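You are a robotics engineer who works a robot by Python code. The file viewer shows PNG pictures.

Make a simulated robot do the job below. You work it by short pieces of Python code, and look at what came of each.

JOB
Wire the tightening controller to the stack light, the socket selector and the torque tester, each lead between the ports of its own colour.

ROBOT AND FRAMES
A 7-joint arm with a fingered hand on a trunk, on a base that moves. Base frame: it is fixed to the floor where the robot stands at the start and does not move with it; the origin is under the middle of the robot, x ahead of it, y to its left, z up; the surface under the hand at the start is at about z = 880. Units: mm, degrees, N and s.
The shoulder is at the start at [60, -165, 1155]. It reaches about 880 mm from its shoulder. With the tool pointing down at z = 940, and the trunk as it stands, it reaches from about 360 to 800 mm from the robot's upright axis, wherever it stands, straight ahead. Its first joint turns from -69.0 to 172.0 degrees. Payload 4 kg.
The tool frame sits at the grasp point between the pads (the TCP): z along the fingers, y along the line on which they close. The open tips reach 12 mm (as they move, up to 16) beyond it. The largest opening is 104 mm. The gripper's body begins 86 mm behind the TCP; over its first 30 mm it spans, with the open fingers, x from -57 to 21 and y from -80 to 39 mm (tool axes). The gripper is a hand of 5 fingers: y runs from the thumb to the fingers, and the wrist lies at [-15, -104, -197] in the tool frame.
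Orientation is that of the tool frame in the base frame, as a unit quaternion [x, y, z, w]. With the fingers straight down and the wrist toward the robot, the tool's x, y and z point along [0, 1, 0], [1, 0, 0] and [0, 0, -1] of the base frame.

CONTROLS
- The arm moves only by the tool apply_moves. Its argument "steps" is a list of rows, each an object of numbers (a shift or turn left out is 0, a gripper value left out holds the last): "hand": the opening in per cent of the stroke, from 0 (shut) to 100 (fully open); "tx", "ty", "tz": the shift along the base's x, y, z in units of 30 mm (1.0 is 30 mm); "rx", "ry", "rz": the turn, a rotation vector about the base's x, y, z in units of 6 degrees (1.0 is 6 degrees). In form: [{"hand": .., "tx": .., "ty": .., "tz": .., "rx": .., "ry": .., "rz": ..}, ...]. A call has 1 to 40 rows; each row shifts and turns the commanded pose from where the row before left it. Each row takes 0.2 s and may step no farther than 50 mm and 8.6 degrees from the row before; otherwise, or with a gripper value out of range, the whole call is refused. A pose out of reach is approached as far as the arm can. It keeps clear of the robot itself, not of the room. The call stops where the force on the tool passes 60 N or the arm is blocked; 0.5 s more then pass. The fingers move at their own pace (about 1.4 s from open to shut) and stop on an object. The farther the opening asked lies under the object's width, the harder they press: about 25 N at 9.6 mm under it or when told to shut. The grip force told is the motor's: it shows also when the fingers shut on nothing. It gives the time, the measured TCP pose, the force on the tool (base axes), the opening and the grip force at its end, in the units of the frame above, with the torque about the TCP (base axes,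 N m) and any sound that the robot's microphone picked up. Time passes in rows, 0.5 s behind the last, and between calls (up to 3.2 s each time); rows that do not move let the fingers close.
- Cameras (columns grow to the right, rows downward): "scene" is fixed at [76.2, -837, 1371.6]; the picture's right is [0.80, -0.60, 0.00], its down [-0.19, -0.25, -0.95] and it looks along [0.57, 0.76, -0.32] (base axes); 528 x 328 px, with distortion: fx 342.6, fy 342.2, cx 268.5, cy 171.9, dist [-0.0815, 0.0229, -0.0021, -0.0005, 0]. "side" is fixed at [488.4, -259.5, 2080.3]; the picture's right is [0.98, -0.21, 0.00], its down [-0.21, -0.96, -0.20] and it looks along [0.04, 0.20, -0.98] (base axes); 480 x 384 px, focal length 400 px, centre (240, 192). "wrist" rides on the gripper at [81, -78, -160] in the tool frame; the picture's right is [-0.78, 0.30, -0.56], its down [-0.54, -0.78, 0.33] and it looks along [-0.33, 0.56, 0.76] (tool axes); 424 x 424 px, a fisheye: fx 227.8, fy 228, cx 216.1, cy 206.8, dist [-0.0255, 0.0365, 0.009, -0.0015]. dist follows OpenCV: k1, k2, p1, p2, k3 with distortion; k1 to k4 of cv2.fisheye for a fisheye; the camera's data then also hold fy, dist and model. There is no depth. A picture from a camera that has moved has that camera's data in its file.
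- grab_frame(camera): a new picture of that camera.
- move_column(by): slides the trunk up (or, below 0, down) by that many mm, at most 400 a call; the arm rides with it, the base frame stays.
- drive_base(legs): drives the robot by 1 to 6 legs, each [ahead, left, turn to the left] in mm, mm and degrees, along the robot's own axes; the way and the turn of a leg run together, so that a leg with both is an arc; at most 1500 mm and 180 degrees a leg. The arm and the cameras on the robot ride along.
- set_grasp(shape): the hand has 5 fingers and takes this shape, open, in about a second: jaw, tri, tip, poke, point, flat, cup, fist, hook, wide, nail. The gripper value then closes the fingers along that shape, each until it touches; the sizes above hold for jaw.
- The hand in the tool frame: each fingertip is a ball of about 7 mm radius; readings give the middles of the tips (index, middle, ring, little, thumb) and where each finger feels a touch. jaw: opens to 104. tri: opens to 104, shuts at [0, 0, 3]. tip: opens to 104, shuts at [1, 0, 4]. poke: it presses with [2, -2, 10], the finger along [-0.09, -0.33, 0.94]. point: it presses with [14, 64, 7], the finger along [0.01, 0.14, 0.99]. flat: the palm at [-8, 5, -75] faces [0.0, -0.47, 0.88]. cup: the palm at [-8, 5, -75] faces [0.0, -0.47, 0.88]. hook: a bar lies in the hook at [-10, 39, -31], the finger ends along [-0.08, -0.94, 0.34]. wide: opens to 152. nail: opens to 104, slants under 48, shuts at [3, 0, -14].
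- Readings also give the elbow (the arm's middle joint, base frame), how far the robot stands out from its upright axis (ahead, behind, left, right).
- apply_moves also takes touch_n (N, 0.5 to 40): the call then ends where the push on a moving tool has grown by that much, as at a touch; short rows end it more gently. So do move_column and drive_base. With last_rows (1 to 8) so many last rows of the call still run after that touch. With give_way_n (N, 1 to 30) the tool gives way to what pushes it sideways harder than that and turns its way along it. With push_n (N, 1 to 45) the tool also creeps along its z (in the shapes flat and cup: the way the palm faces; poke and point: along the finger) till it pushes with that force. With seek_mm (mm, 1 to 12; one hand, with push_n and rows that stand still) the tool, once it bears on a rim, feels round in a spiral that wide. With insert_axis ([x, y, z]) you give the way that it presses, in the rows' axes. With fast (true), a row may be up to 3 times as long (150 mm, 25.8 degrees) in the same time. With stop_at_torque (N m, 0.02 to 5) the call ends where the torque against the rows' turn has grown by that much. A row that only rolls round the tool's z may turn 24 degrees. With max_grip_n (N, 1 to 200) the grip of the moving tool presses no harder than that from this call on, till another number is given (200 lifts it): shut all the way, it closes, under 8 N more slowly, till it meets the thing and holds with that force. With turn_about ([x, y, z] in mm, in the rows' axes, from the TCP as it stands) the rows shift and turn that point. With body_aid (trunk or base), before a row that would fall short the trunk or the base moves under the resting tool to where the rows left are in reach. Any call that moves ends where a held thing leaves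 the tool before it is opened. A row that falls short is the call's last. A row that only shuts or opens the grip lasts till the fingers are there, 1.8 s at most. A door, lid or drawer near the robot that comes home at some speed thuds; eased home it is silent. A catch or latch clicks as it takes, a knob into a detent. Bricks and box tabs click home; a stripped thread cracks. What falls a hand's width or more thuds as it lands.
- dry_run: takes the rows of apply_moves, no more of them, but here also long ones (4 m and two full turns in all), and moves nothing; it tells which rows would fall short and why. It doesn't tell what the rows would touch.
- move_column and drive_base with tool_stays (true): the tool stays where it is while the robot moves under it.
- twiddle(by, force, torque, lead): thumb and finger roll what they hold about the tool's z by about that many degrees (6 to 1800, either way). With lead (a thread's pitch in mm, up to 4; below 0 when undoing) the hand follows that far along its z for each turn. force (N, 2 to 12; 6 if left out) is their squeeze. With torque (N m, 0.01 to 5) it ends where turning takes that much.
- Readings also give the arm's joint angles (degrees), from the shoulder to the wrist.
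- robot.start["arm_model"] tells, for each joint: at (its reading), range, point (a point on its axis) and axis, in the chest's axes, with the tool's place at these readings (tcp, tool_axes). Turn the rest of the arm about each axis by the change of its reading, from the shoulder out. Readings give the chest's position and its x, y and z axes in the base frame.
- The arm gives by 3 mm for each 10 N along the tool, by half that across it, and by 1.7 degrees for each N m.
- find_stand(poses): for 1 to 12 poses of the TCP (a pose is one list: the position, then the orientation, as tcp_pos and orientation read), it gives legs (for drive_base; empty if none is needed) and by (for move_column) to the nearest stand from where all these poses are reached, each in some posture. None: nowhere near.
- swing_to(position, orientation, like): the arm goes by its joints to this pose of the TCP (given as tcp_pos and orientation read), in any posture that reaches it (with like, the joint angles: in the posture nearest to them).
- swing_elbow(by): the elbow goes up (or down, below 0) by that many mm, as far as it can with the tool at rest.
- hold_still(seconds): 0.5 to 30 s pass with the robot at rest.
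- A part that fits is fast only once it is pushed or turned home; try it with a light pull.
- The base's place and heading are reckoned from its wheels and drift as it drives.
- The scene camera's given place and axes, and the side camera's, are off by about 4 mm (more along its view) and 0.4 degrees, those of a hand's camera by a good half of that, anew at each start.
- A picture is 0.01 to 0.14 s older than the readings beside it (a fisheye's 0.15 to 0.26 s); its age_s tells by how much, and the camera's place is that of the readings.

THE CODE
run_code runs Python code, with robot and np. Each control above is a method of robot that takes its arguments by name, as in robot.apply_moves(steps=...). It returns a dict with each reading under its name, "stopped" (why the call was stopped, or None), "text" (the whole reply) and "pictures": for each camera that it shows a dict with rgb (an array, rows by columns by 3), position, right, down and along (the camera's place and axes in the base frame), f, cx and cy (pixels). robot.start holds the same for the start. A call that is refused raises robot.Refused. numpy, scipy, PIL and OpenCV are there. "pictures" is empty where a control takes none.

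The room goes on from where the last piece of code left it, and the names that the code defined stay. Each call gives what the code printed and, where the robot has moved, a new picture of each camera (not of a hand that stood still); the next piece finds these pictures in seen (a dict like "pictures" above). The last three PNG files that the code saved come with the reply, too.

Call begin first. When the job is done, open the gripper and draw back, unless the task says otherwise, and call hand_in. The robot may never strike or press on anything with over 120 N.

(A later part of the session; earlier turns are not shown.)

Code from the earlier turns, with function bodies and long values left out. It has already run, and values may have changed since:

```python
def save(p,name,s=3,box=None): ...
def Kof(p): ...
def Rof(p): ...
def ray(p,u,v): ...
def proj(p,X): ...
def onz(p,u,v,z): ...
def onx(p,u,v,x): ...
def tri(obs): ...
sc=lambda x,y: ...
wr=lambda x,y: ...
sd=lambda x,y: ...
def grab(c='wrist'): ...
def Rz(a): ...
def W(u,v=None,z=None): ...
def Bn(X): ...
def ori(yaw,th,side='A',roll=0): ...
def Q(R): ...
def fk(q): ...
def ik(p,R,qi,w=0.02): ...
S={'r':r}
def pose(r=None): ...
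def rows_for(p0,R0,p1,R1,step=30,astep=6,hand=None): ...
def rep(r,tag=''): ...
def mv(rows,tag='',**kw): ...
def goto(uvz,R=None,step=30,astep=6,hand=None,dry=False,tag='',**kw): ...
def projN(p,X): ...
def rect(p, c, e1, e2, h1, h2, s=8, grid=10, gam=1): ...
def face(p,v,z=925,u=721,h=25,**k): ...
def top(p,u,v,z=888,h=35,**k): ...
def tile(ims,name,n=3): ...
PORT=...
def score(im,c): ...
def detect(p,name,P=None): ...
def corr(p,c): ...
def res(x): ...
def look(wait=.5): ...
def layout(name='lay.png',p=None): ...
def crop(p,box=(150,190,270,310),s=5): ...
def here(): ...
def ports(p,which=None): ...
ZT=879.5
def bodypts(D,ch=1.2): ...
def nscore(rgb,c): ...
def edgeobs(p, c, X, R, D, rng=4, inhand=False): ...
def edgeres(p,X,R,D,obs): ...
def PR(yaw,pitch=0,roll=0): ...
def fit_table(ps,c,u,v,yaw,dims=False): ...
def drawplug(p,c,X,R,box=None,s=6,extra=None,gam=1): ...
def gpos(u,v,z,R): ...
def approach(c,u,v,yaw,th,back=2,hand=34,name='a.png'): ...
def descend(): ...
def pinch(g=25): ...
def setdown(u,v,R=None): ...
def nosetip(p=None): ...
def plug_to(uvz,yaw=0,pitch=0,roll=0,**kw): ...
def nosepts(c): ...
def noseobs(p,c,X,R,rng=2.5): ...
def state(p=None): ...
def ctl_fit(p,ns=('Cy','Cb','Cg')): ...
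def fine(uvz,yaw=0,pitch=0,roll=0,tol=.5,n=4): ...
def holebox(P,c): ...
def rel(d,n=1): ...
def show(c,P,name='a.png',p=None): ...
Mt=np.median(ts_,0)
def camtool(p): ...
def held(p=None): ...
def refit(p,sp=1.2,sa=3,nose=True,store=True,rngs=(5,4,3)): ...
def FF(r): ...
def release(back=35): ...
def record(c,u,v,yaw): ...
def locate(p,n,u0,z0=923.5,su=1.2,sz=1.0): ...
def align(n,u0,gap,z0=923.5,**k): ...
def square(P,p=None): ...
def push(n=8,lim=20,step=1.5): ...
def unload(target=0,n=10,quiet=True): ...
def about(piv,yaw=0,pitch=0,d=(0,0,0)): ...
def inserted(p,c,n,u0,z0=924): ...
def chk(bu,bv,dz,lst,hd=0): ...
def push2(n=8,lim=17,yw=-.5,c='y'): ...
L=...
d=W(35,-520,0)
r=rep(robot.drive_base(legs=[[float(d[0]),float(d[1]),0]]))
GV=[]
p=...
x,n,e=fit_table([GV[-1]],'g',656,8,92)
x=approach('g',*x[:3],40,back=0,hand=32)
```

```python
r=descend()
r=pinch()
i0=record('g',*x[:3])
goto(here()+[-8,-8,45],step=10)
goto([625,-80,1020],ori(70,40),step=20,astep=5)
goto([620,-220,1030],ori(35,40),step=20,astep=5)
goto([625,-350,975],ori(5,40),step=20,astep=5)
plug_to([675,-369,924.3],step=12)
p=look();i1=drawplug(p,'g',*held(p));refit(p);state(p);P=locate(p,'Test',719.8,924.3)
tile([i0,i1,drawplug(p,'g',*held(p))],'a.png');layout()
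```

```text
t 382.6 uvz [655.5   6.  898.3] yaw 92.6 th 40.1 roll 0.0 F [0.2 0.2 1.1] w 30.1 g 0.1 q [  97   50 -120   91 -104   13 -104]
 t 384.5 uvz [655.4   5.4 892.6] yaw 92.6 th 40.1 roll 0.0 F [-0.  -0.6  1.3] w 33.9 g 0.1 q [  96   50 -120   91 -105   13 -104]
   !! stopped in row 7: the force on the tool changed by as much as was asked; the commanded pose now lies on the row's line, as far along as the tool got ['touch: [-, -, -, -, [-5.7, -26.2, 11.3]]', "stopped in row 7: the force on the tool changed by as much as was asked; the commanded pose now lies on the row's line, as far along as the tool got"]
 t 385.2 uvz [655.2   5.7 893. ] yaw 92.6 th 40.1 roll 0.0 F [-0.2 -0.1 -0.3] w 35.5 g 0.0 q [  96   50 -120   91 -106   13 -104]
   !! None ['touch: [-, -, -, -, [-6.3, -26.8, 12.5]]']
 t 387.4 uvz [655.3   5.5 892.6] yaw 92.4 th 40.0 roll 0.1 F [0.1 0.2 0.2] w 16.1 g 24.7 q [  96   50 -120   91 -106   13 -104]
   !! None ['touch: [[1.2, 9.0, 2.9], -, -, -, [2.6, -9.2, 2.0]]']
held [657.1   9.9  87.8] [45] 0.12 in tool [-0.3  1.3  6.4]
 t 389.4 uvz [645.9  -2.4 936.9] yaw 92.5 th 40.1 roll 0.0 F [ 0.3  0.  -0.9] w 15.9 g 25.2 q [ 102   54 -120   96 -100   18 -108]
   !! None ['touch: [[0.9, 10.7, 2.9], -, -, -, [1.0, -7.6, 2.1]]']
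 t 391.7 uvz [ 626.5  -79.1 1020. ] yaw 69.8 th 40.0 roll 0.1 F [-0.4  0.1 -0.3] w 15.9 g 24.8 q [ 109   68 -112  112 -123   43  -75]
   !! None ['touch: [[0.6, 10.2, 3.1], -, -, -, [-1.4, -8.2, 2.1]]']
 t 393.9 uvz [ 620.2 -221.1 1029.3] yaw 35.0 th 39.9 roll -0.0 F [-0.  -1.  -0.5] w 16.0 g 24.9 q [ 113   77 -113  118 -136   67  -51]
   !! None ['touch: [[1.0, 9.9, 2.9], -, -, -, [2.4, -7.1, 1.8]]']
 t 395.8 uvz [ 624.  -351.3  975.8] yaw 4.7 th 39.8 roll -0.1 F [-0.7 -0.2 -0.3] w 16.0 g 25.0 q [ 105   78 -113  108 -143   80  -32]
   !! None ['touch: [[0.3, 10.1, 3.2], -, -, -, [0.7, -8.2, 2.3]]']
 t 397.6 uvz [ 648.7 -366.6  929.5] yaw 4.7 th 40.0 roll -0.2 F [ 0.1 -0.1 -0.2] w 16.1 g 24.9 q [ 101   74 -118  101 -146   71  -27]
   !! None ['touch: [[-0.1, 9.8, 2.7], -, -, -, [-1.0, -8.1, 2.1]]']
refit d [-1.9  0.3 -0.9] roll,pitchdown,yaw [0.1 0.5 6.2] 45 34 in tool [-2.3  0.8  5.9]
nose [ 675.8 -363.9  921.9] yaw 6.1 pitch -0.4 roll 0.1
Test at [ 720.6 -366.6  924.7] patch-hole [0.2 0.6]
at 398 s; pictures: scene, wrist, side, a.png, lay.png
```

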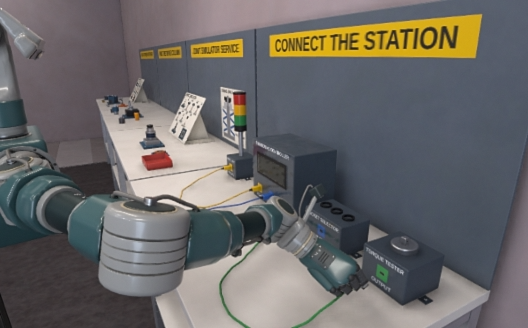

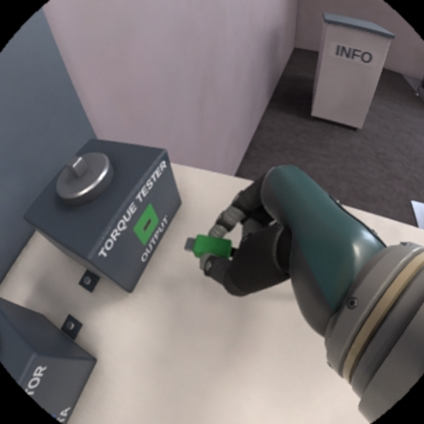

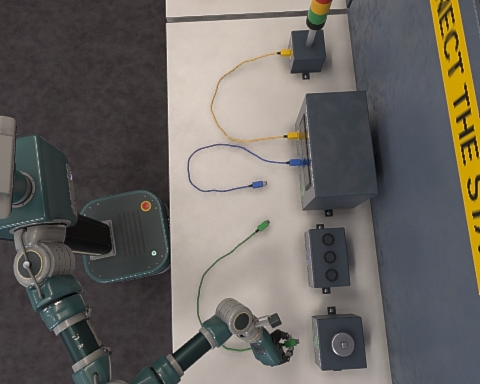

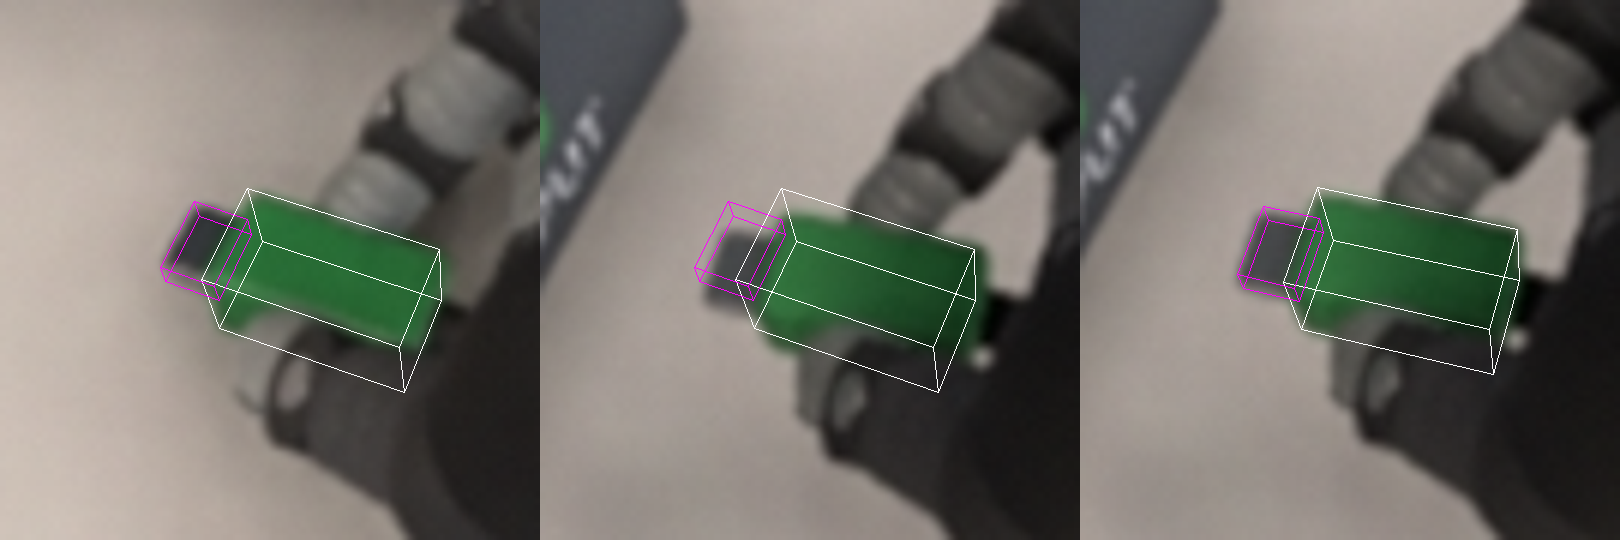

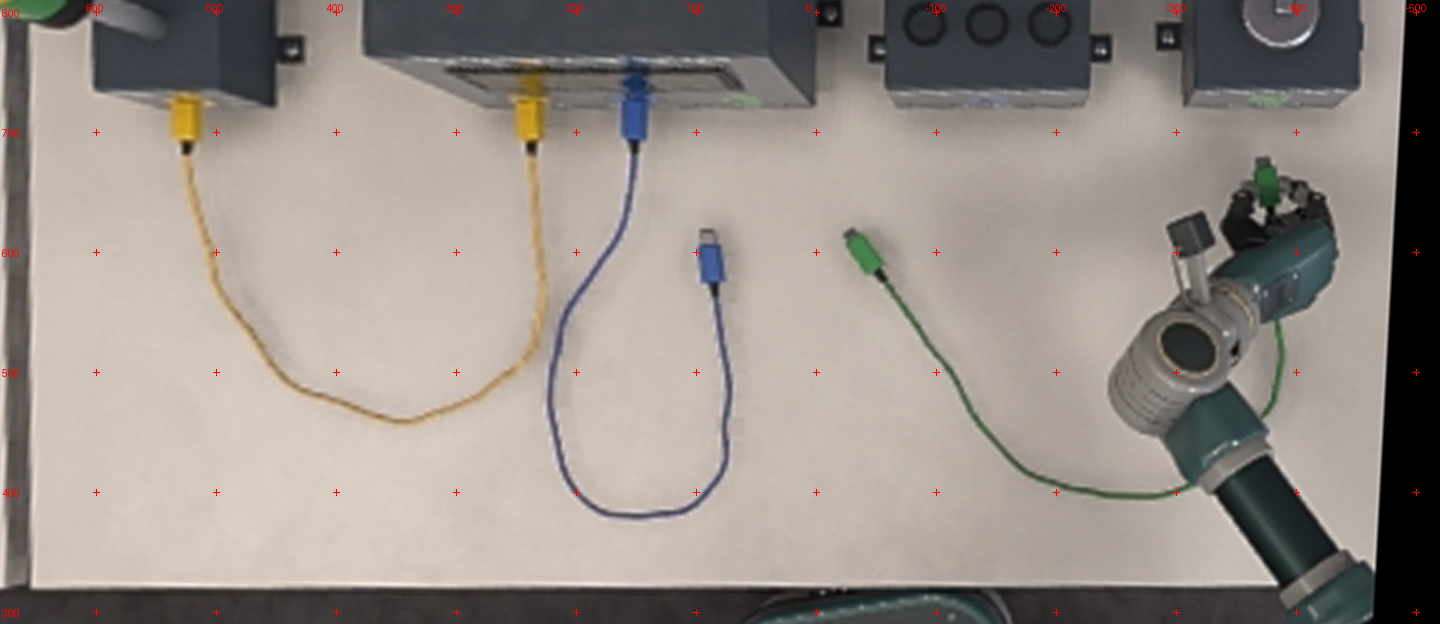

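```python
def regrasp(c,u,v,th=42,yaw=0):
    h=here();goto([u,v,915],ori(yaw,40),step=12)
    goto([u,v,902],step=8)
    goto([u,v,885],step=2,touch_n=2.5)
    X,R=held();X=Bn(X)
    mv([{'hand':24},{'hand':34},{}])
    mv(rel([0,0,10],2))
    p=look();x,n,e=fit_table([p],c,X[0],X[1],yaw);print(x,n,e)
    im=drawplug(p,c,W(x[0],x[1],ZT+8.25),PR(x[2]))
    S['plug']=(c,x[0],x[1],x[2],th,0)
    goto(gpos(x[0],x[1],899,ori(x[2],th)),ori(x[2],th),step=5,astep=2)
    descend();pinch()
    return im,record(c,*x[:3])
ims=regrasp('g',645,-368)
goto(here()+[0,0,30],step=10)
plug_to([680,-367,924.5],step=12)
p=look();i1=drawplug(p,'g',*held(p));refit(p);state(p);P=locate(p,'Test',719.8,924.3)
tile([*ims,i1,drawplug(p,'g',*held(p))],'a.png',2)
```

```text
t 399.3 uvz [ 643.  -367.7  914.1] yaw 0.2 th 40.0 roll -0.2 F [0.9 0.1 0.1] w 15.9 g 25.0 q [  98   72 -118  100 -146   75  -22]
   !! None ['touch: [[1.2, 10.9, 2.4], -, -, -, [1.2, -8.0, 2.9]]']
 t 400.1 uvz [ 645.6 -368.1  901.6] yaw 0.4 th 40.0 roll -0.1 F [ 0.6 -0.4 -0.1] w 15.9 g 24.6 q [  97   72 -118   99 -147   74  -21]
   !! None ['touch: [[1.5, 10.3, 3.2], -, -, -, [0.7, -8.1, 1.8]]']
 t 402.2 uvz [ 646.1 -367.7  893. ] yaw 0.4 th 40.0 roll -0.1 F [0.3 0.  1.5] w 15.9 g 24.6 q [  96   71 -118   98 -147   73  -20]
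   !! stopped in row 8: the force on the tool changed by as much as was asked; the commanded pose now lies on the row's line, as far along as the tool got ['touch: [[1.1, 9.8, 2.9], -, -, -, [0.5, -8.7, 2.1]]', "stopped in row 8: the force on the tool changed by as much as was asked; the commanded pose now lies on the row's line, as far along as the tool got"]
 t 404.2 uvz [ 646.1 -367.7  893. ] yaw 0.3 th 40.0 roll -0.0 F [-0.1  0.1  0.6] w 32.8 g 0.0 q [  96   71 -118   98 -147   73  -20]
   !! None ['touch: [-, -, -, -, [-4.9, -26.7, 11.7]]']
 t 405.0 uvz [ 646.1 -369.   902.2] yaw 0.3 th 40.0 roll -0.0 F [0.2 0.1 0.4] w 32.9 g 0.1 q [  96   72 -118   99 -147   74  -21]
[ 648.4 -368.1    1.8   30.    16.    16.5] [43] 0.04802698830786767
 t 406.4 uvz [ 645.6 -366.7  900.2] yaw 1.7 th 42.2 roll 0.2 F [0.1 0.3 1. ] w 32.9 g 0.0 q [  96   73 -118  100 -150   72  -19]
 t 407.1 uvz [ 647.2 -368.3  899.5] yaw 1.7 th 41.8 roll -0.1 F [ 0.1 -0.5 -0.8] w 32.9 g 0.1 q [  96   73 -118  100 -150   72  -19]
 t 409.1 uvz [ 644.6 -368.6  892.4] yaw 1.6 th 42.1 roll 0.1 F [ 0.3 -0.1  0.4] w 32.9 g 0.0 q [  95   72 -118   99 -150   71  -18]
   !! stopped in row 7: the force on the tool changed by as much as was asked; the commanded pose now lies on the row's line, as far along as the tool got ['touch: [-, -, -, -, [-5.1, -27.8, 12.1]]', "stopped in row 7: the force on the tool changed by as much as was asked; the commanded pose now lies on the row's line, as far along as the tool got"]
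 t 409.7 uvz [ 644.7 -368.6  892.3] yaw 1.6 th 42.1 roll 0.1 F [ 0.2  0.2 -0.2] w 34.9 g 0.1 q [  95   72 -118   99 -150   71  -18]
 t 411.7 uvz [ 646.5 -368.2  892.4] yaw 1.6 th 42.1 roll -0.0 F [ 0.1 -0.   0.1] w 15.0 g 25.0 q [  95   72 -118   99 -150   71  -18]
   !! None ['touch: [[1.3, 9.3, 3.2], -, -, -, [0.3, -10.7, 1.0]]']
held [ 648.5 -367.8    4.7] [46] 0.07 in tool [-2.1 -1.2  5.3]
 t 413.2 uvz [ 645.3 -368.7  923.1] yaw 1.6 th 42.1 roll 0.1 F [-0.2  0.6 -0.3] w 15.0 g 25.2 q [  98   74 -116  101 -148   74  -23]
   !! None ['touch: [[0.0, 7.4, 2.8], -, -, -, [-0.7, -10.4, 1.7]]']
 t 413.9 uvz [ 654.5 -368.1  929.7] yaw -2.4 th 42.3 roll -0.2 F [-0.9 -1.1  0.4] w 15.0 g 24.9 q [  97   71 -115   99 -146   78  -20]
   !! None ['touch: [[1.1, 8.3, 2.9], -, -, -, [0.2, -10.4, 2.1]]']
refit d [ 0.1 -0.1 -0.3] roll,pitchdown,yaw [ 0.2 -0.1 -0.7] 46 34 in tool [-2.2 -1.2  5.6]
nose [ 680.1 -365.9  925.2] yaw -0.3 pitch 0.4 roll 0.0
Test at [ 720.  -367.8  924.4] patch-hole [0.2 0.7]
at 414 s; pictures: scene, wrist, side, a.png
```

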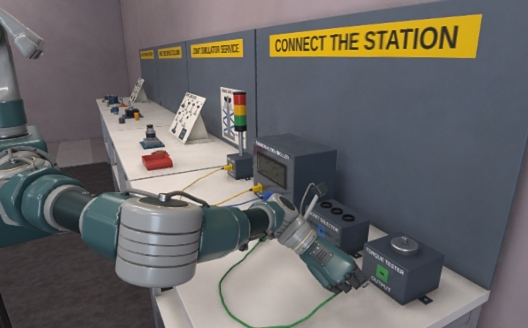

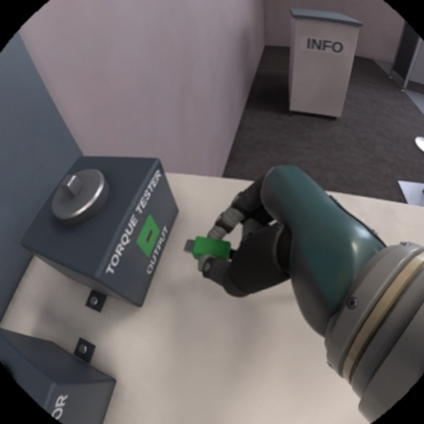

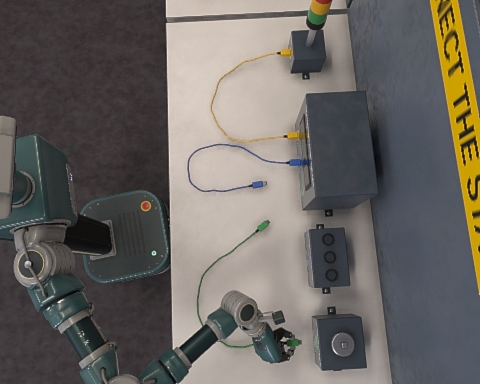

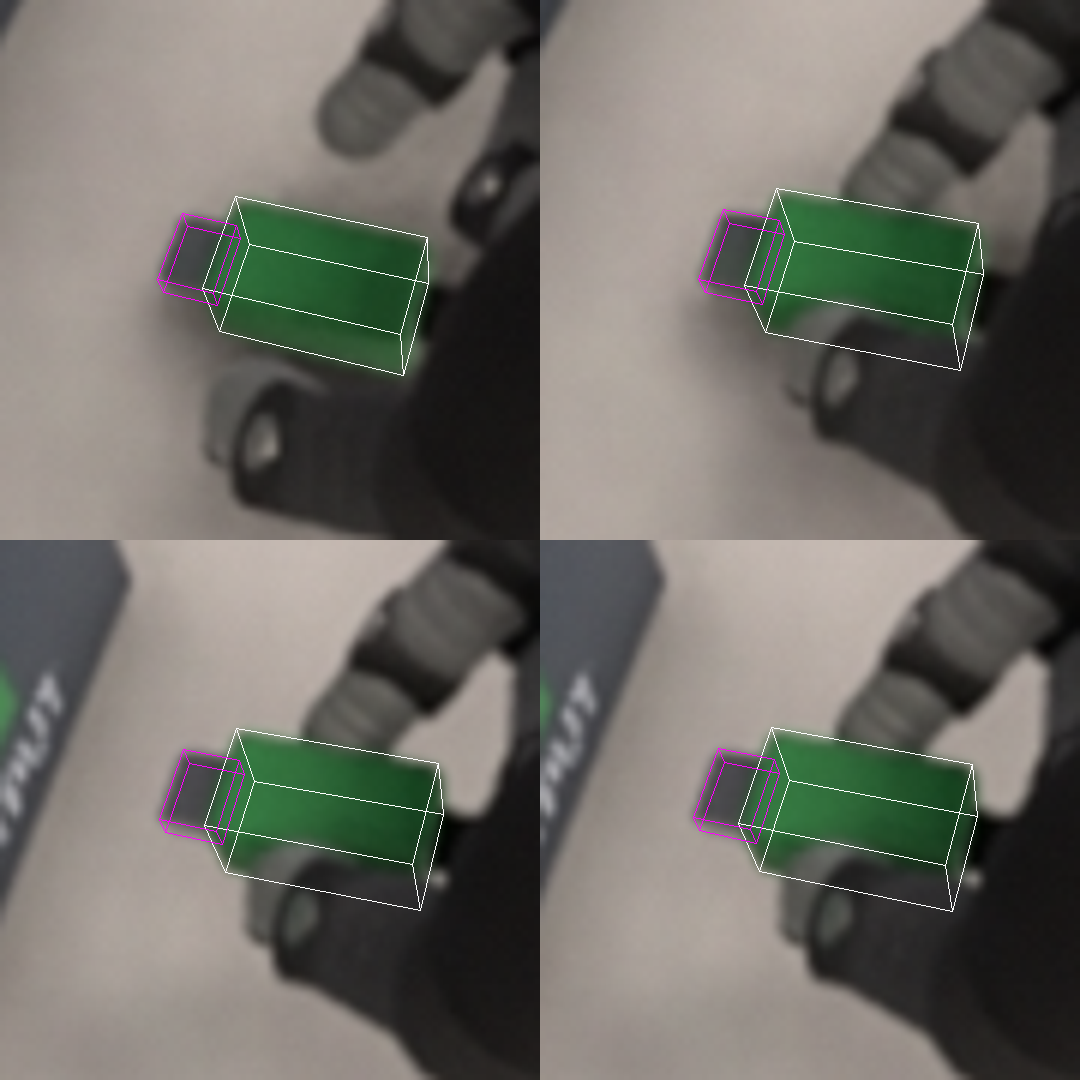

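```python
P=align('Test',719.8,16,924.5)
P=align('Test',719.8,5,924.5)
r=mv(rel([12,0,0],12),touch_n=4)
p=show('g',P)
```

```text
Test at [ 720.  -367.7  924.6] patch-hole [0.  0.7]
nose [ 680.1 -365.9  925.1] yaw -0.3 pitch 0.4 roll 0.0
move [23.9 -1.7 -0.5]
 t 416.6 uvz [ 679.2 -368.3  929.6] yaw -2.5 th 42.2 roll -0.1 F [ 0.2 -0.4 -1.1] w 14.8 g 25.0 q [  96   68 -114   93 -145   75  -22]
   !! None ['touch: [[0.5, 7.7, 2.7], -, -, -, [1.6, -10.5, 2.1]]']
Test at [ 719.6 -368.4  924.4] patch-hole [-0.2  0.6]
nose [ 704.3 -368.8  924.3] yaw -0.5 pitch 0.3 roll 0.0
move [10.4  0.5  0.2]
 t 418.1 uvz [ 688.2 -369.3  930. ] yaw -2.5 th 42.2 roll -0.1 F [ 0.2 -0.6  0.1] w 14.8 g 24.7 q [  96   66 -114   90 -144   75  -22]
   !! None ['touch: [[1.3, 7.6, 3.3], -, -, -, [0.5, -9.7, 1.6]]']
 t 420.4 uvz [ 695.5 -369.9  930.1] yaw -2.6 th 42.3 roll -0.2 F [-0.7  0.4  0. ] w 14.8 g 25.3 q [  96   65 -113   89 -144   74  -23]
   !! stopped in row 9: the force on the tool changed by as much as was asked; the commanded pose now lies on the row's line, as far along as the tool got ['touch: [[1.1, 8.0, 2.7], -, -, -, [0.1, -10.6, 1.8]]', "stopped in row 9: the force on the tool changed by as much as was asked; the commanded pose now lies on the row's line, as far along as the tool got"]
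nose [ 719.9 -368.8  924.1] yaw -0.4 pitch 0.4 roll 0.1
at 421 s; pictures: scene, wrist, side, a.png
```

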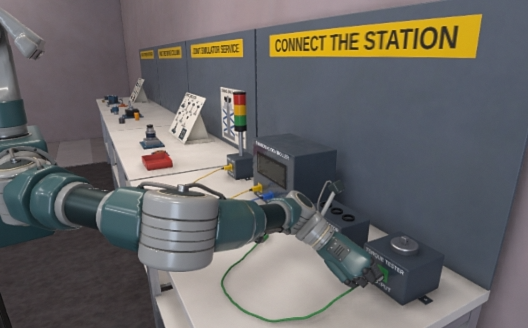

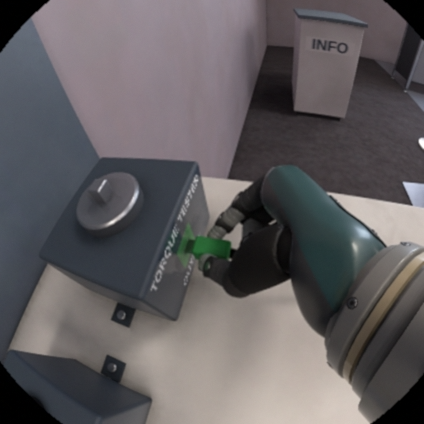

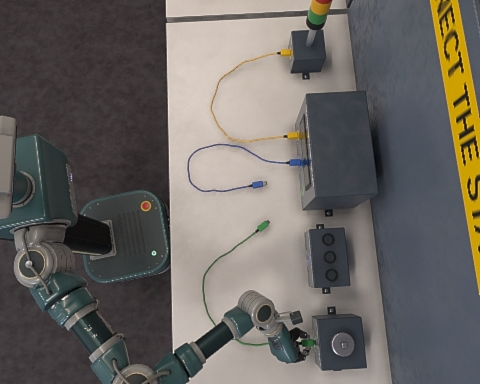

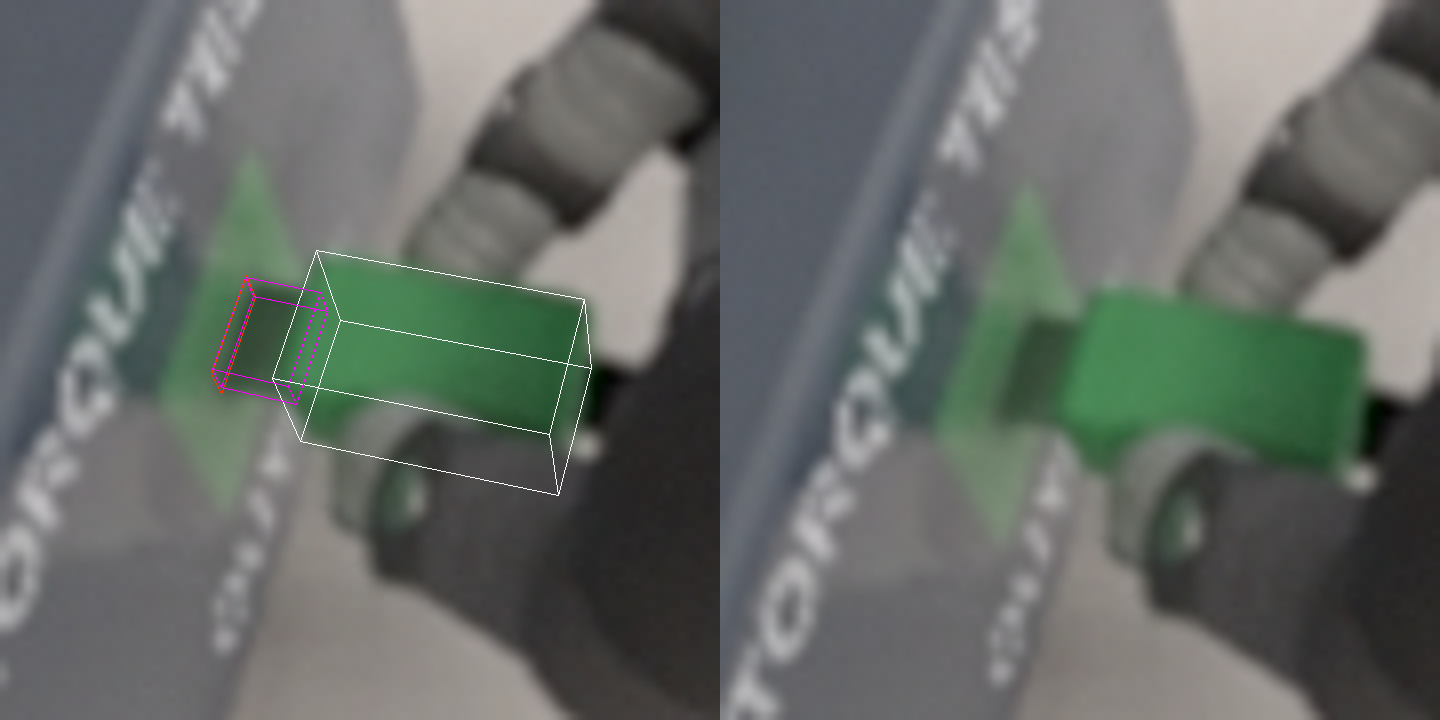

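```python
r=push2(4,lim=7.5,yw=-.1)
```

```text
t 421.8 uvz [ 695.9 -370.3  930.3] yaw -2.5 th 42.2 roll -0.1 F [-2.9 -0.3 -0.1] w 14.4 g 25.1 q [  96   65 -113   88 -144   74  -23]
   !! None ['touch: [[1.8, 8.2, 3.3], -, -, -, [0.6, -9.7, 2.4]]']
 t 422.7 uvz [ 696.7 -370.4  929.6] yaw -2.7 th 42.2 roll -0.2 F [-4.3 -0.4 -0.2] w 14.4 g 25.6 q [  96   65 -113   88 -144   74  -23]
   !! None ['touch: [[1.2, 8.0, 3.7], -, -, -, [0.1, -9.7, 2.3]]']
 t 423.6 uvz [ 696.3 -368.9  929.5] yaw -2.9 th 41.9 roll -0.0 F [-7.2 -0.1  0.2] w 14.7 g 25.1 q [  96   64 -113   88 -143   74  -23]
   !! None ['touch: [[2.6, 7.9, 2.8], -, -, -, [0.0, -10.0, 1.8]]']
refit d [-0.7 -0.4  0. ] roll,pitchdown,yaw [0.1 0.2 1.1] 45 0 in tool [-2.7 -0.8  5.1]
nose [ 721.6 -367.8  924.1] yaw 0.6 pitch -0.0 roll 0.3
 t 424.5 uvz [ 698.9 -370.1  929.4] yaw -3.0 th 41.8 roll -0.1 F [-8.4 -0.5  0.8] w 14.7 g 24.6 q [  95   64 -113   87 -143   74  -23]
   !! None ['touch: [[1.0, 7.8, 3.7], -, -, -, [-0.3, -9.8, 1.3]]']
refit d [ 0.  -0.1  0.1] roll,pitchdown,yaw [-0.1  0.1  0.2] 45 0 in tool [-2.6 -0.6  5.1]
nose [ 722.9 -367.5  924. ] yaw 0.7 pitch -0.2 roll 0.3
at 425 s; pictures: scene, wrist, side, a.png
```

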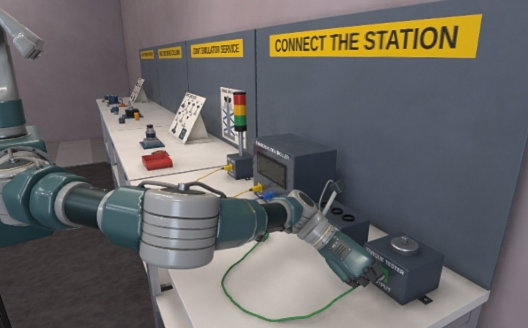

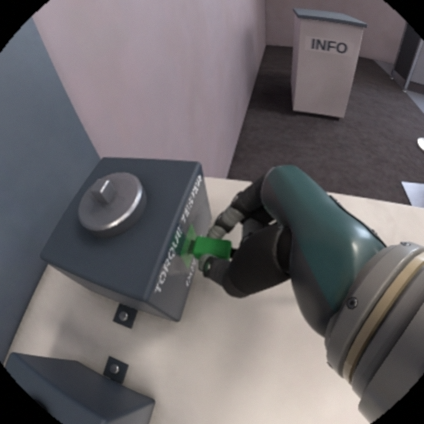

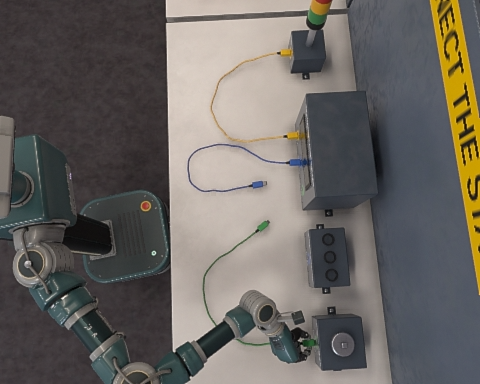

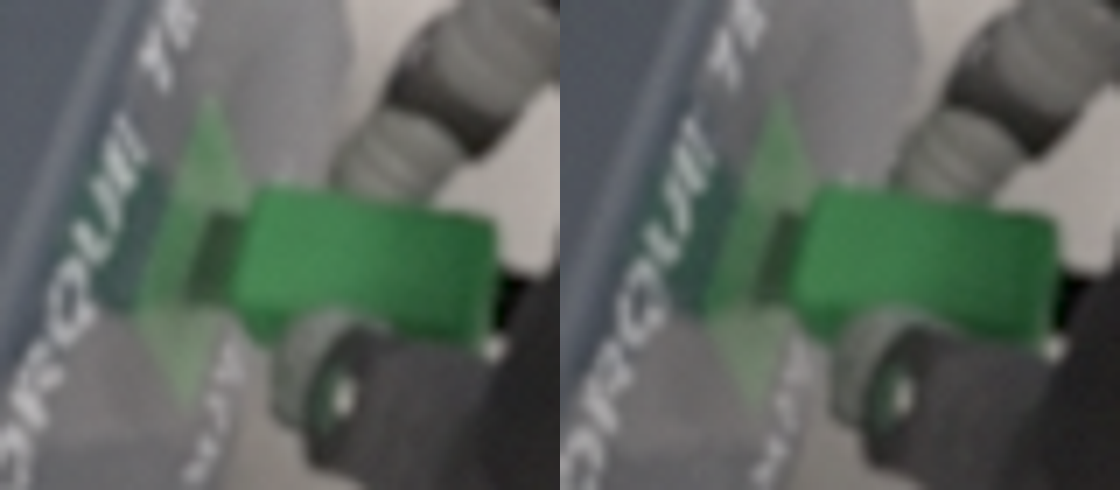

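```python
r=push2(7,lim=18,yw=-.4)
```

```text
t 425.4 uvz [ 698.9 -368.9  930.7] yaw -3.5 th 42.1 roll -0.4 F [-10.7   0.2   0.6] w 14.6 g 24.5 q [  95   64 -113   87 -143   74  -23]
   !! None ['touch: [[0.7, 8.2, 3.4], -, -, -, [0.4, -10.3, 2.2]]']
 t 426.3 uvz [ 699.3 -369.3  930.4] yaw -3.6 th 41.6 roll -0.3 F [-12.2   0.9   1. ] w 14.6 g 24.7 q [  95   64 -113   86 -143   74  -23]
   !! None ['touch: [[0.9, 8.1, 3.2], -, -, -, [0.0, -10.0, 2.3]]']
 t 427.3 uvz [ 702.  -369.   928.6] yaw -4.1 th 41.8 roll -0.4 F [-10.8   0.7   0.8] w 14.7 g 25.1 q [  95   63 -113   86 -143   75  -23]
   !! None ['touch: [[1.2, 7.5, 3.5], -, -, -, [-0.5, -10.2, 2.6]]', 'heard: snap']
refit d [ 0.  0. -0.] roll,pitchdown,yaw [-0.  -0.1 -0.2] 28 0 in tool [-2.6 -0.7  5.1]
nose [ 726.5 -368.7  923.6] yaw -0.7 pitch -0.2 roll -0.2
at 427 s; pictures: scene, wrist, side, a.png
```

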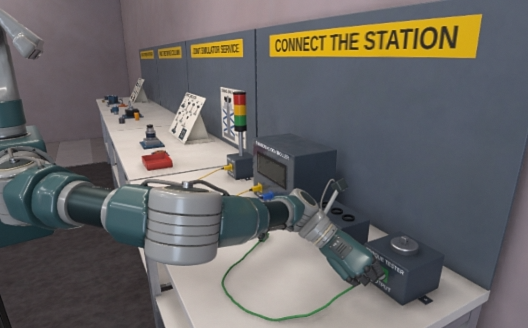

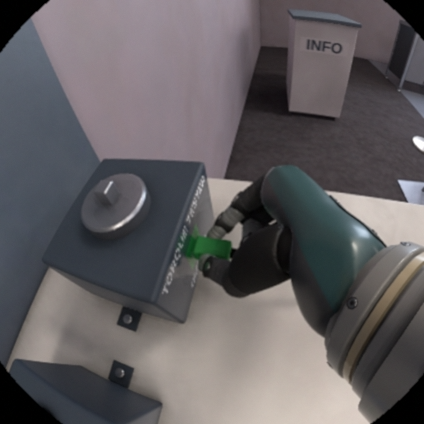

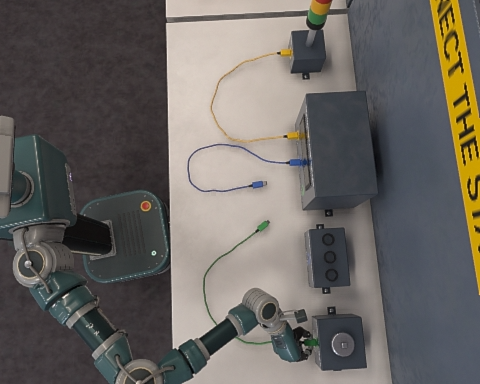

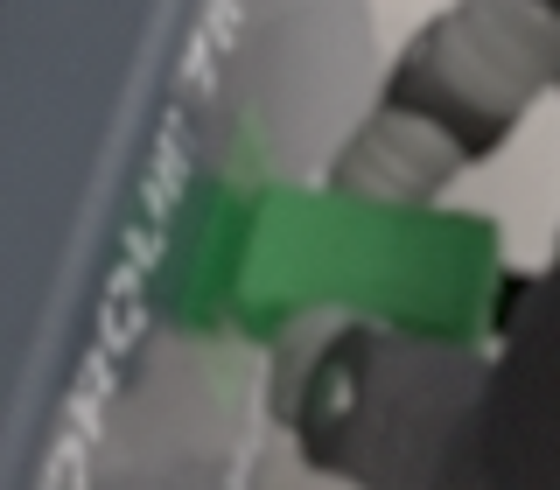

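```python
mv(rel([3,0,0],3)+[{}]*2)
unload(0);unload(3,4);unload(0)
release(45)
goto([650,-400,985],ori(0,45))
p=look();tile([crop(p,(110,220,230,340),6),top(p,705,-369,z=932,h=45,s=8)],'b.png')
goto([610,-200,1000],ori(15,40))
goto([590,-90,970],ori(35,40))
p=look();x,n,e=fit_table([p],'g',597,-41,35);print(x,n,e)
x=approach('g',*x[:3],40,back=0)
```

```text
t 428.4 uvz [ 703.2 -368.9  928.6] yaw -4.0 th 41.8 roll -0.5 F [-13.9   1.8   0.6] w 14.9 g 25.1 q [  95   62 -113   85 -143   74  -23]
   !! None ['touch: [[0.7, 7.6, 2.6], -, -, -, [0.4, -10.7, 2.3]]']
F [ 0.9 -1.9  0.7] at [ 701.9 -368.9  930.1]
F [2.6 1.1 0.1] at [ 701.7 -368.9  930. ]
F [-0.2 -0.7 -0. ] at [ 702.5 -368.7  930.2]
 t 456.4 uvz [ 702.3 -368.6  930.2] yaw -4.1 th 42.1 roll -0.6 F [ 0.1 -0.2  0. ] w 33.5 g 0.1 q [  95   63 -112   87 -143   75  -22]
 t 458.0 uvz [ 674.7 -366.3  965.9] yaw -4.1 th 42.1 roll -0.4 F [-0.4 -0.4  0. ] w 33.5 g 0.1 q [  99   68 -111   95 -143   80  -25]
 t 458.9 uvz [ 650.4 -400.9  984.4] yaw -0.1 th 45.0 roll 0.3 F [ 0.1 -0.6  0. ] w 33.5 g 0.1 q [ 101   78 -110  101 -146   75  -30]
 t 462.0 uvz [ 610.8 -200.8 1001.2] yaw 15.4 th 39.7 roll -0.2 F [ 0.4  0.1 -0.4] w 33.1 g 0.1 q [ 102   66 -108  119 -141   90  -26]
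 t 463.5 uvz [588.7 -89.4 968.3] yaw 34.8 th 40.1 roll 0.1 F [-0.   0.3  0.8] w 33.1 g 0.1 q [  99   59 -109  125 -146   82  -27]
[596.6 -39.8  36.8  30.   16.   16.5] [61] 0.08393867939645361
 t 465.1 uvz [596.8 -41.4 930. ] yaw 36.7 th 40.2 roll -0.2 F [-0.4 -1.2  0.3] w 36.6 g 0.0 q [  93   50 -110  121 -151   83  -21]
plug [597.2 -39.6  36.5] [29] 0.021660012338728052
 t 466.8 uvz [593.9 -38.9 901.6] yaw 36.3 th 40.0 roll 0.4 F [-0.4 -1.1 -0.2] w 36.6 g 0.1 q [  88   49 -111  119 -155   82  -18]
plug [597.1 -38.9  36.9] [59] 0.05070256834034126
at 467 s; pictures: scene, wrist, side, b.png, a.png
```

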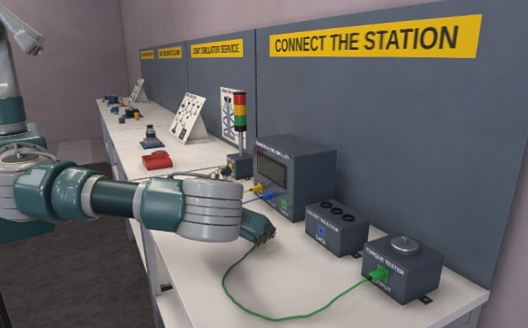

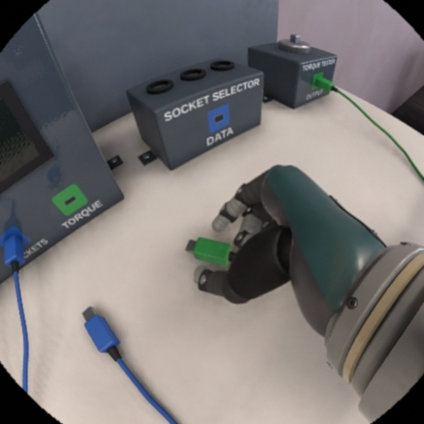

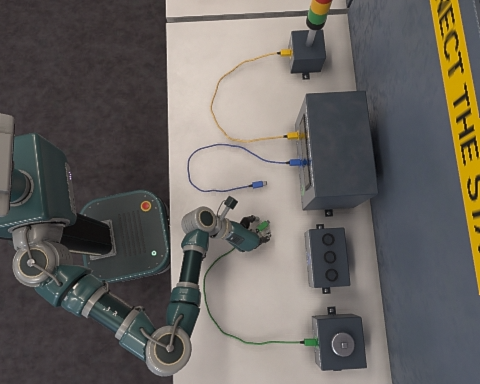

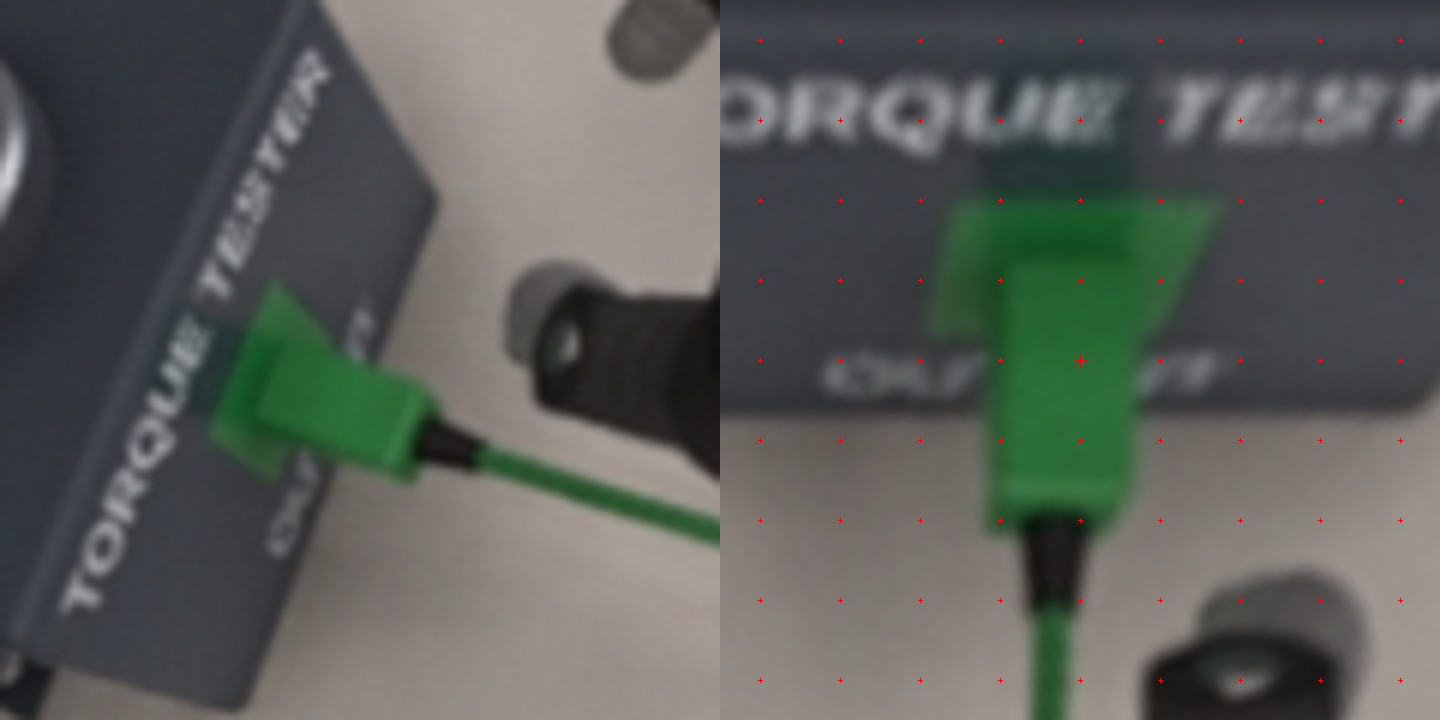

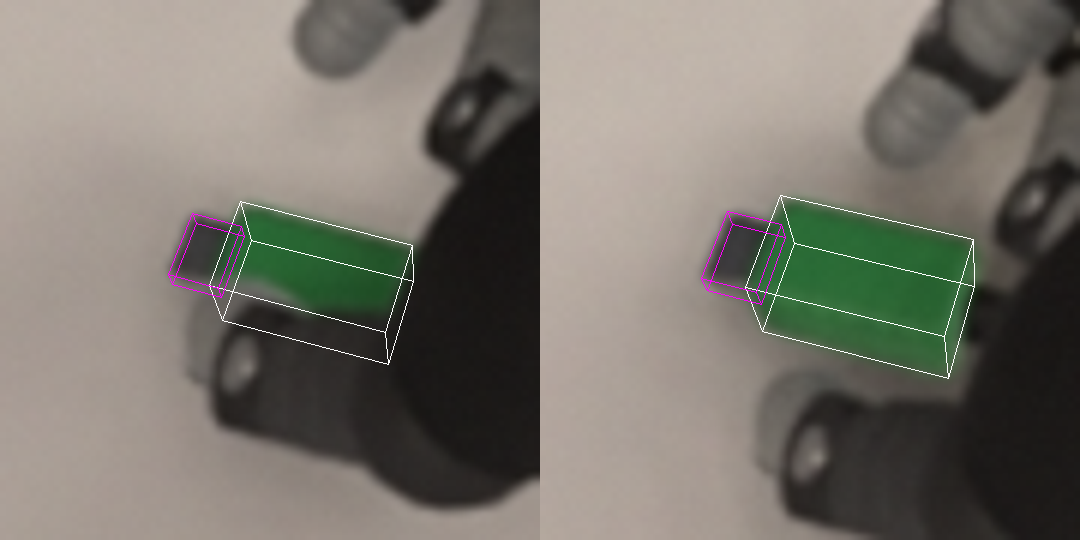

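```python
r=descend()
r=pinch()
i0=record('g',*x[:3])
goto(here()+[0,0,40],step=10)
plug_to([660,40,935],yaw=10,step=12,astep=4)
plug_to([678,55.5,924.5],step=10,astep=4)
p=look();i1=drawplug(p,'g',*held(p));refit(p);state(p);P=locate(p,'Cg',717,924.5)
tile([i0,i1,drawplug(p,'g',*held(p))],'a.png');layout()
```

```text
t 467.8 uvz [595.3 -42.  898.1] yaw 36.9 th 40.1 roll -0.1 F [0.1 0.6 0.7] w 36.6 g 0.1 q [  88   50 -111  118 -156   81  -18]
 t 469.7 uvz [596.5 -41.8 892.6] yaw 36.8 th 40.1 roll 0.0 F [ 0.5 -0.2 -0.1] w 37.1 g 0.1 q [  87   49 -111  118 -157   81  -18]
   !! stopped in row 7: the force on the tool changed by as much as was asked; the commanded pose now lies on the row's line, as far along as the tool got ["stopped in row 7: the force on the tool changed by as much as was asked; the commanded pose now lies on the row's line, as far along as the tool got"]
 t 469.9 uvz [596.5 -41.8 892.6] yaw 36.8 th 40.1 roll -0.1 F [0.4 0.3 0.4] w 37.7 g 0.1 q [  87   49 -111  118 -157   81  -18]
 t 472.4 uvz [596.4 -41.8 892.7] yaw 36.8 th 40.2 roll -0.1 F [-0.1 -0.  -0.1] w 18.4 g 25.2 q [  87   49 -111  118 -157   81  -18]
   !! None ['touch: [[0.9, 9.1, 3.4], -, -, -, [-0.6, -8.6, 2.4]]']
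held [595.8 -39.1  37.6] [45] 0.08 in tool [-1.4 -0.5  3.4]
 t 474.2 uvz [596.  -40.7 932.7] yaw 36.9 th 40.1 roll -0.1 F [ 0.5  0.2 -1.2] w 18.5 g 24.6 q [  92   51 -108  121 -150   83  -22]
   !! None ['touch: [[1.2, 8.9, 3.4], -, -, -, [0.2, -9.1, 2.3]]']
 t 476.3 uvz [634.5  35.9 938.6] yaw 9.3 th 40.1 roll -0.0 F [-0.8 -0.3 -0.1] w 18.5 g 25.0 q [  91   23 -105   95 -135  105   -4]
   !! None ['touch: [[1.0, 8.6, 2.4], -, -, -, [0.1, -8.3, 2.0]]']
 t 477.5 uvz [653.5  53.  928.9] yaw -0.8 th 40.0 roll -0.2 F [ 0.2 -0.4  0.1] w 18.4 g 24.8 q [  88   13 -106   80 -131  106    0]
   !! None ['touch: [[0.8, 8.7, 3.1], -, -, -, [0.0, -8.8, 2.3]]']
refit d [-0.  -0.1 -0.2] roll,pitchdown,yaw [ 0.6  0.5 -0.8] 45 35 in tool [-1.5 -0.4  3.6]
nose [678.6  53.9 924.7] yaw -0.8 pitch -0.5 roll 0.5
Cg at [717.4  57.5 924.6] patch-hole [-0.1  0.7]
at 478 s; pictures: scene, wrist, side, a.png, lay.png
```

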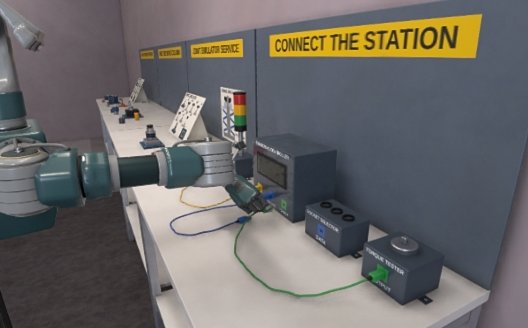

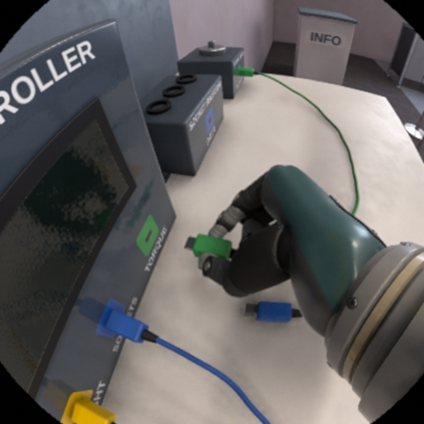

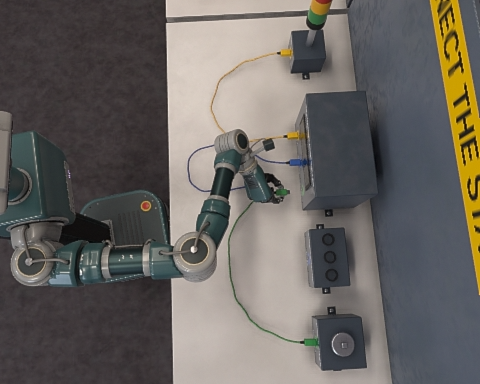

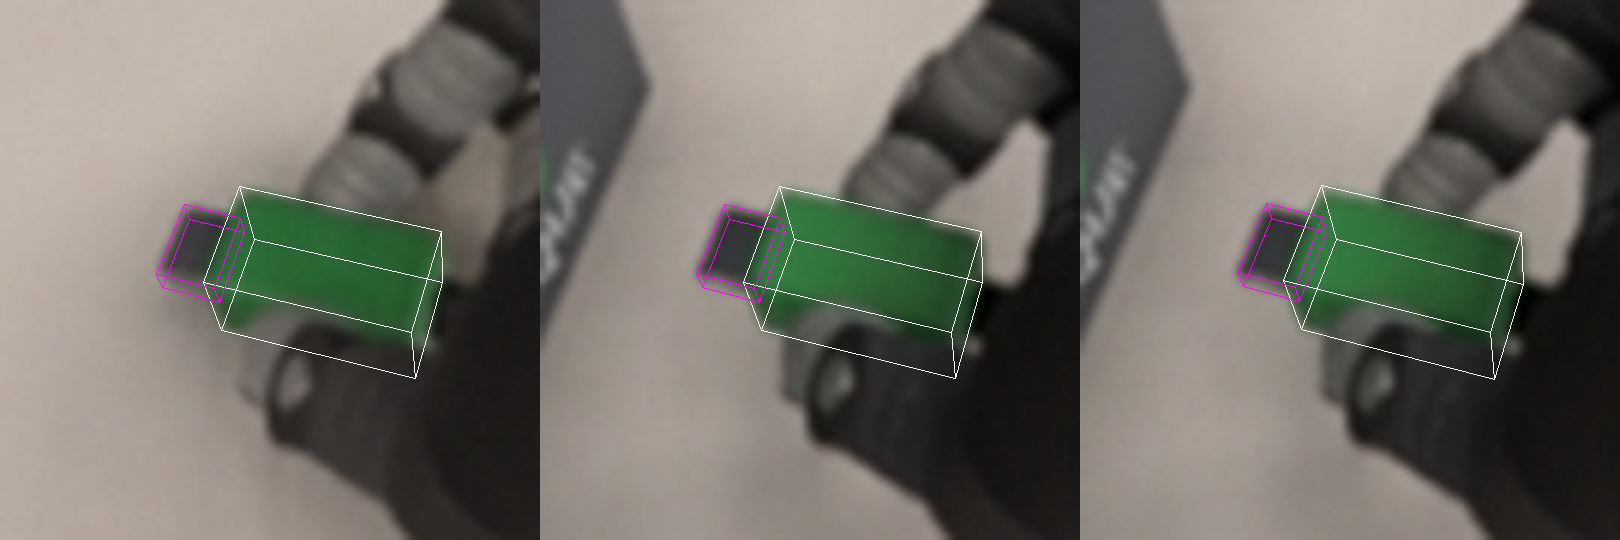

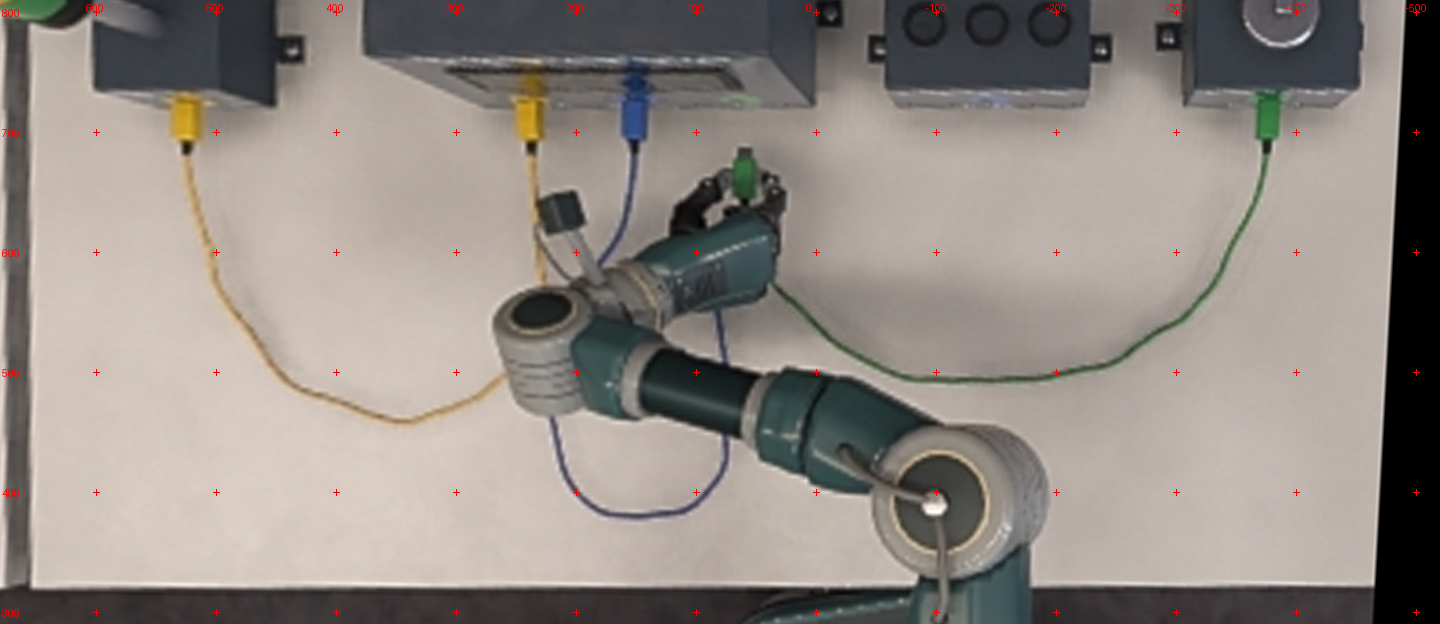

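```python
h=S['hold'];dv=(h['X']-Mt)/np.linalg.norm(h['X']-Mt);h['X']=h['X']+.8*dv
PORT['Cg'][1]=57
P=align('Cg',717.2,16,924.3)
P=align('Cg',717.2,5,924.3)
r=mv(rel([12,0,0],12),touch_n=4)
p=show('g',P)
```

```text
Cg at [716.9  57.4 924.2] patch-hole [0.1 0.6]
nose [677.3  54.2 923.6] yaw -0.8 pitch -0.6 roll 0.4
move [23.6  3.2  0.5]
 t 480.6 uvz [675.6  57.6 927.9] yaw 0.3 th 40.8 roll -0.5 F [-0.2  1.1 -0.8] w 18.4 g 25.3 q [  89   12 -108   75 -131  102   -2]
   !! None ['touch: [[1.3, 8.5, 3.4], -, -, -, [0.2, -9.3, 1.7]]']
Cg at [718.3  55.9 924.7] patch-hole [-0.   0.6]
nose [702.   55.3 923.7] yaw 0.2 pitch 0.1 roll 0.1
move [11.3  0.6  1. ]
 t 482.1 uvz [688.9  56.5 928.6] yaw 0.4 th 40.7 roll -0.7 F [0.4 0.1 0.9] w 18.4 g 24.7 q [  89   11 -108   72 -131  101   -4]
   !! None ['touch: [[0.8, 9.0, 3.0], -, -, -, [0.3, -9.6, 2.3]]']
 t 484.4 uvz [693.4  56.9 929. ] yaw 0.4 th 40.8 roll -0.6 F [-2.9  0.3 -0.5] w 17.9 g 25.0 q [  89   10 -108   70 -131  100   -5]
   !! stopped in row 9: the force on the tool changed by as much as was asked; the commanded pose now lies on the row's line, as far along as the tool got ['touch: [[1.1, 9.3, 2.5], -, -, -, [0.1, -8.9, 2.2]]', "stopped in row 9: the force on the tool changed by as much as was asked; the commanded pose now lies on the row's line, as far along as the tool got"]
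nose [720.6  56.9 924.4] yaw 0.3 pitch 0.0 roll 0.0
at 485 s; pictures: scene, wrist, side, a.png
```

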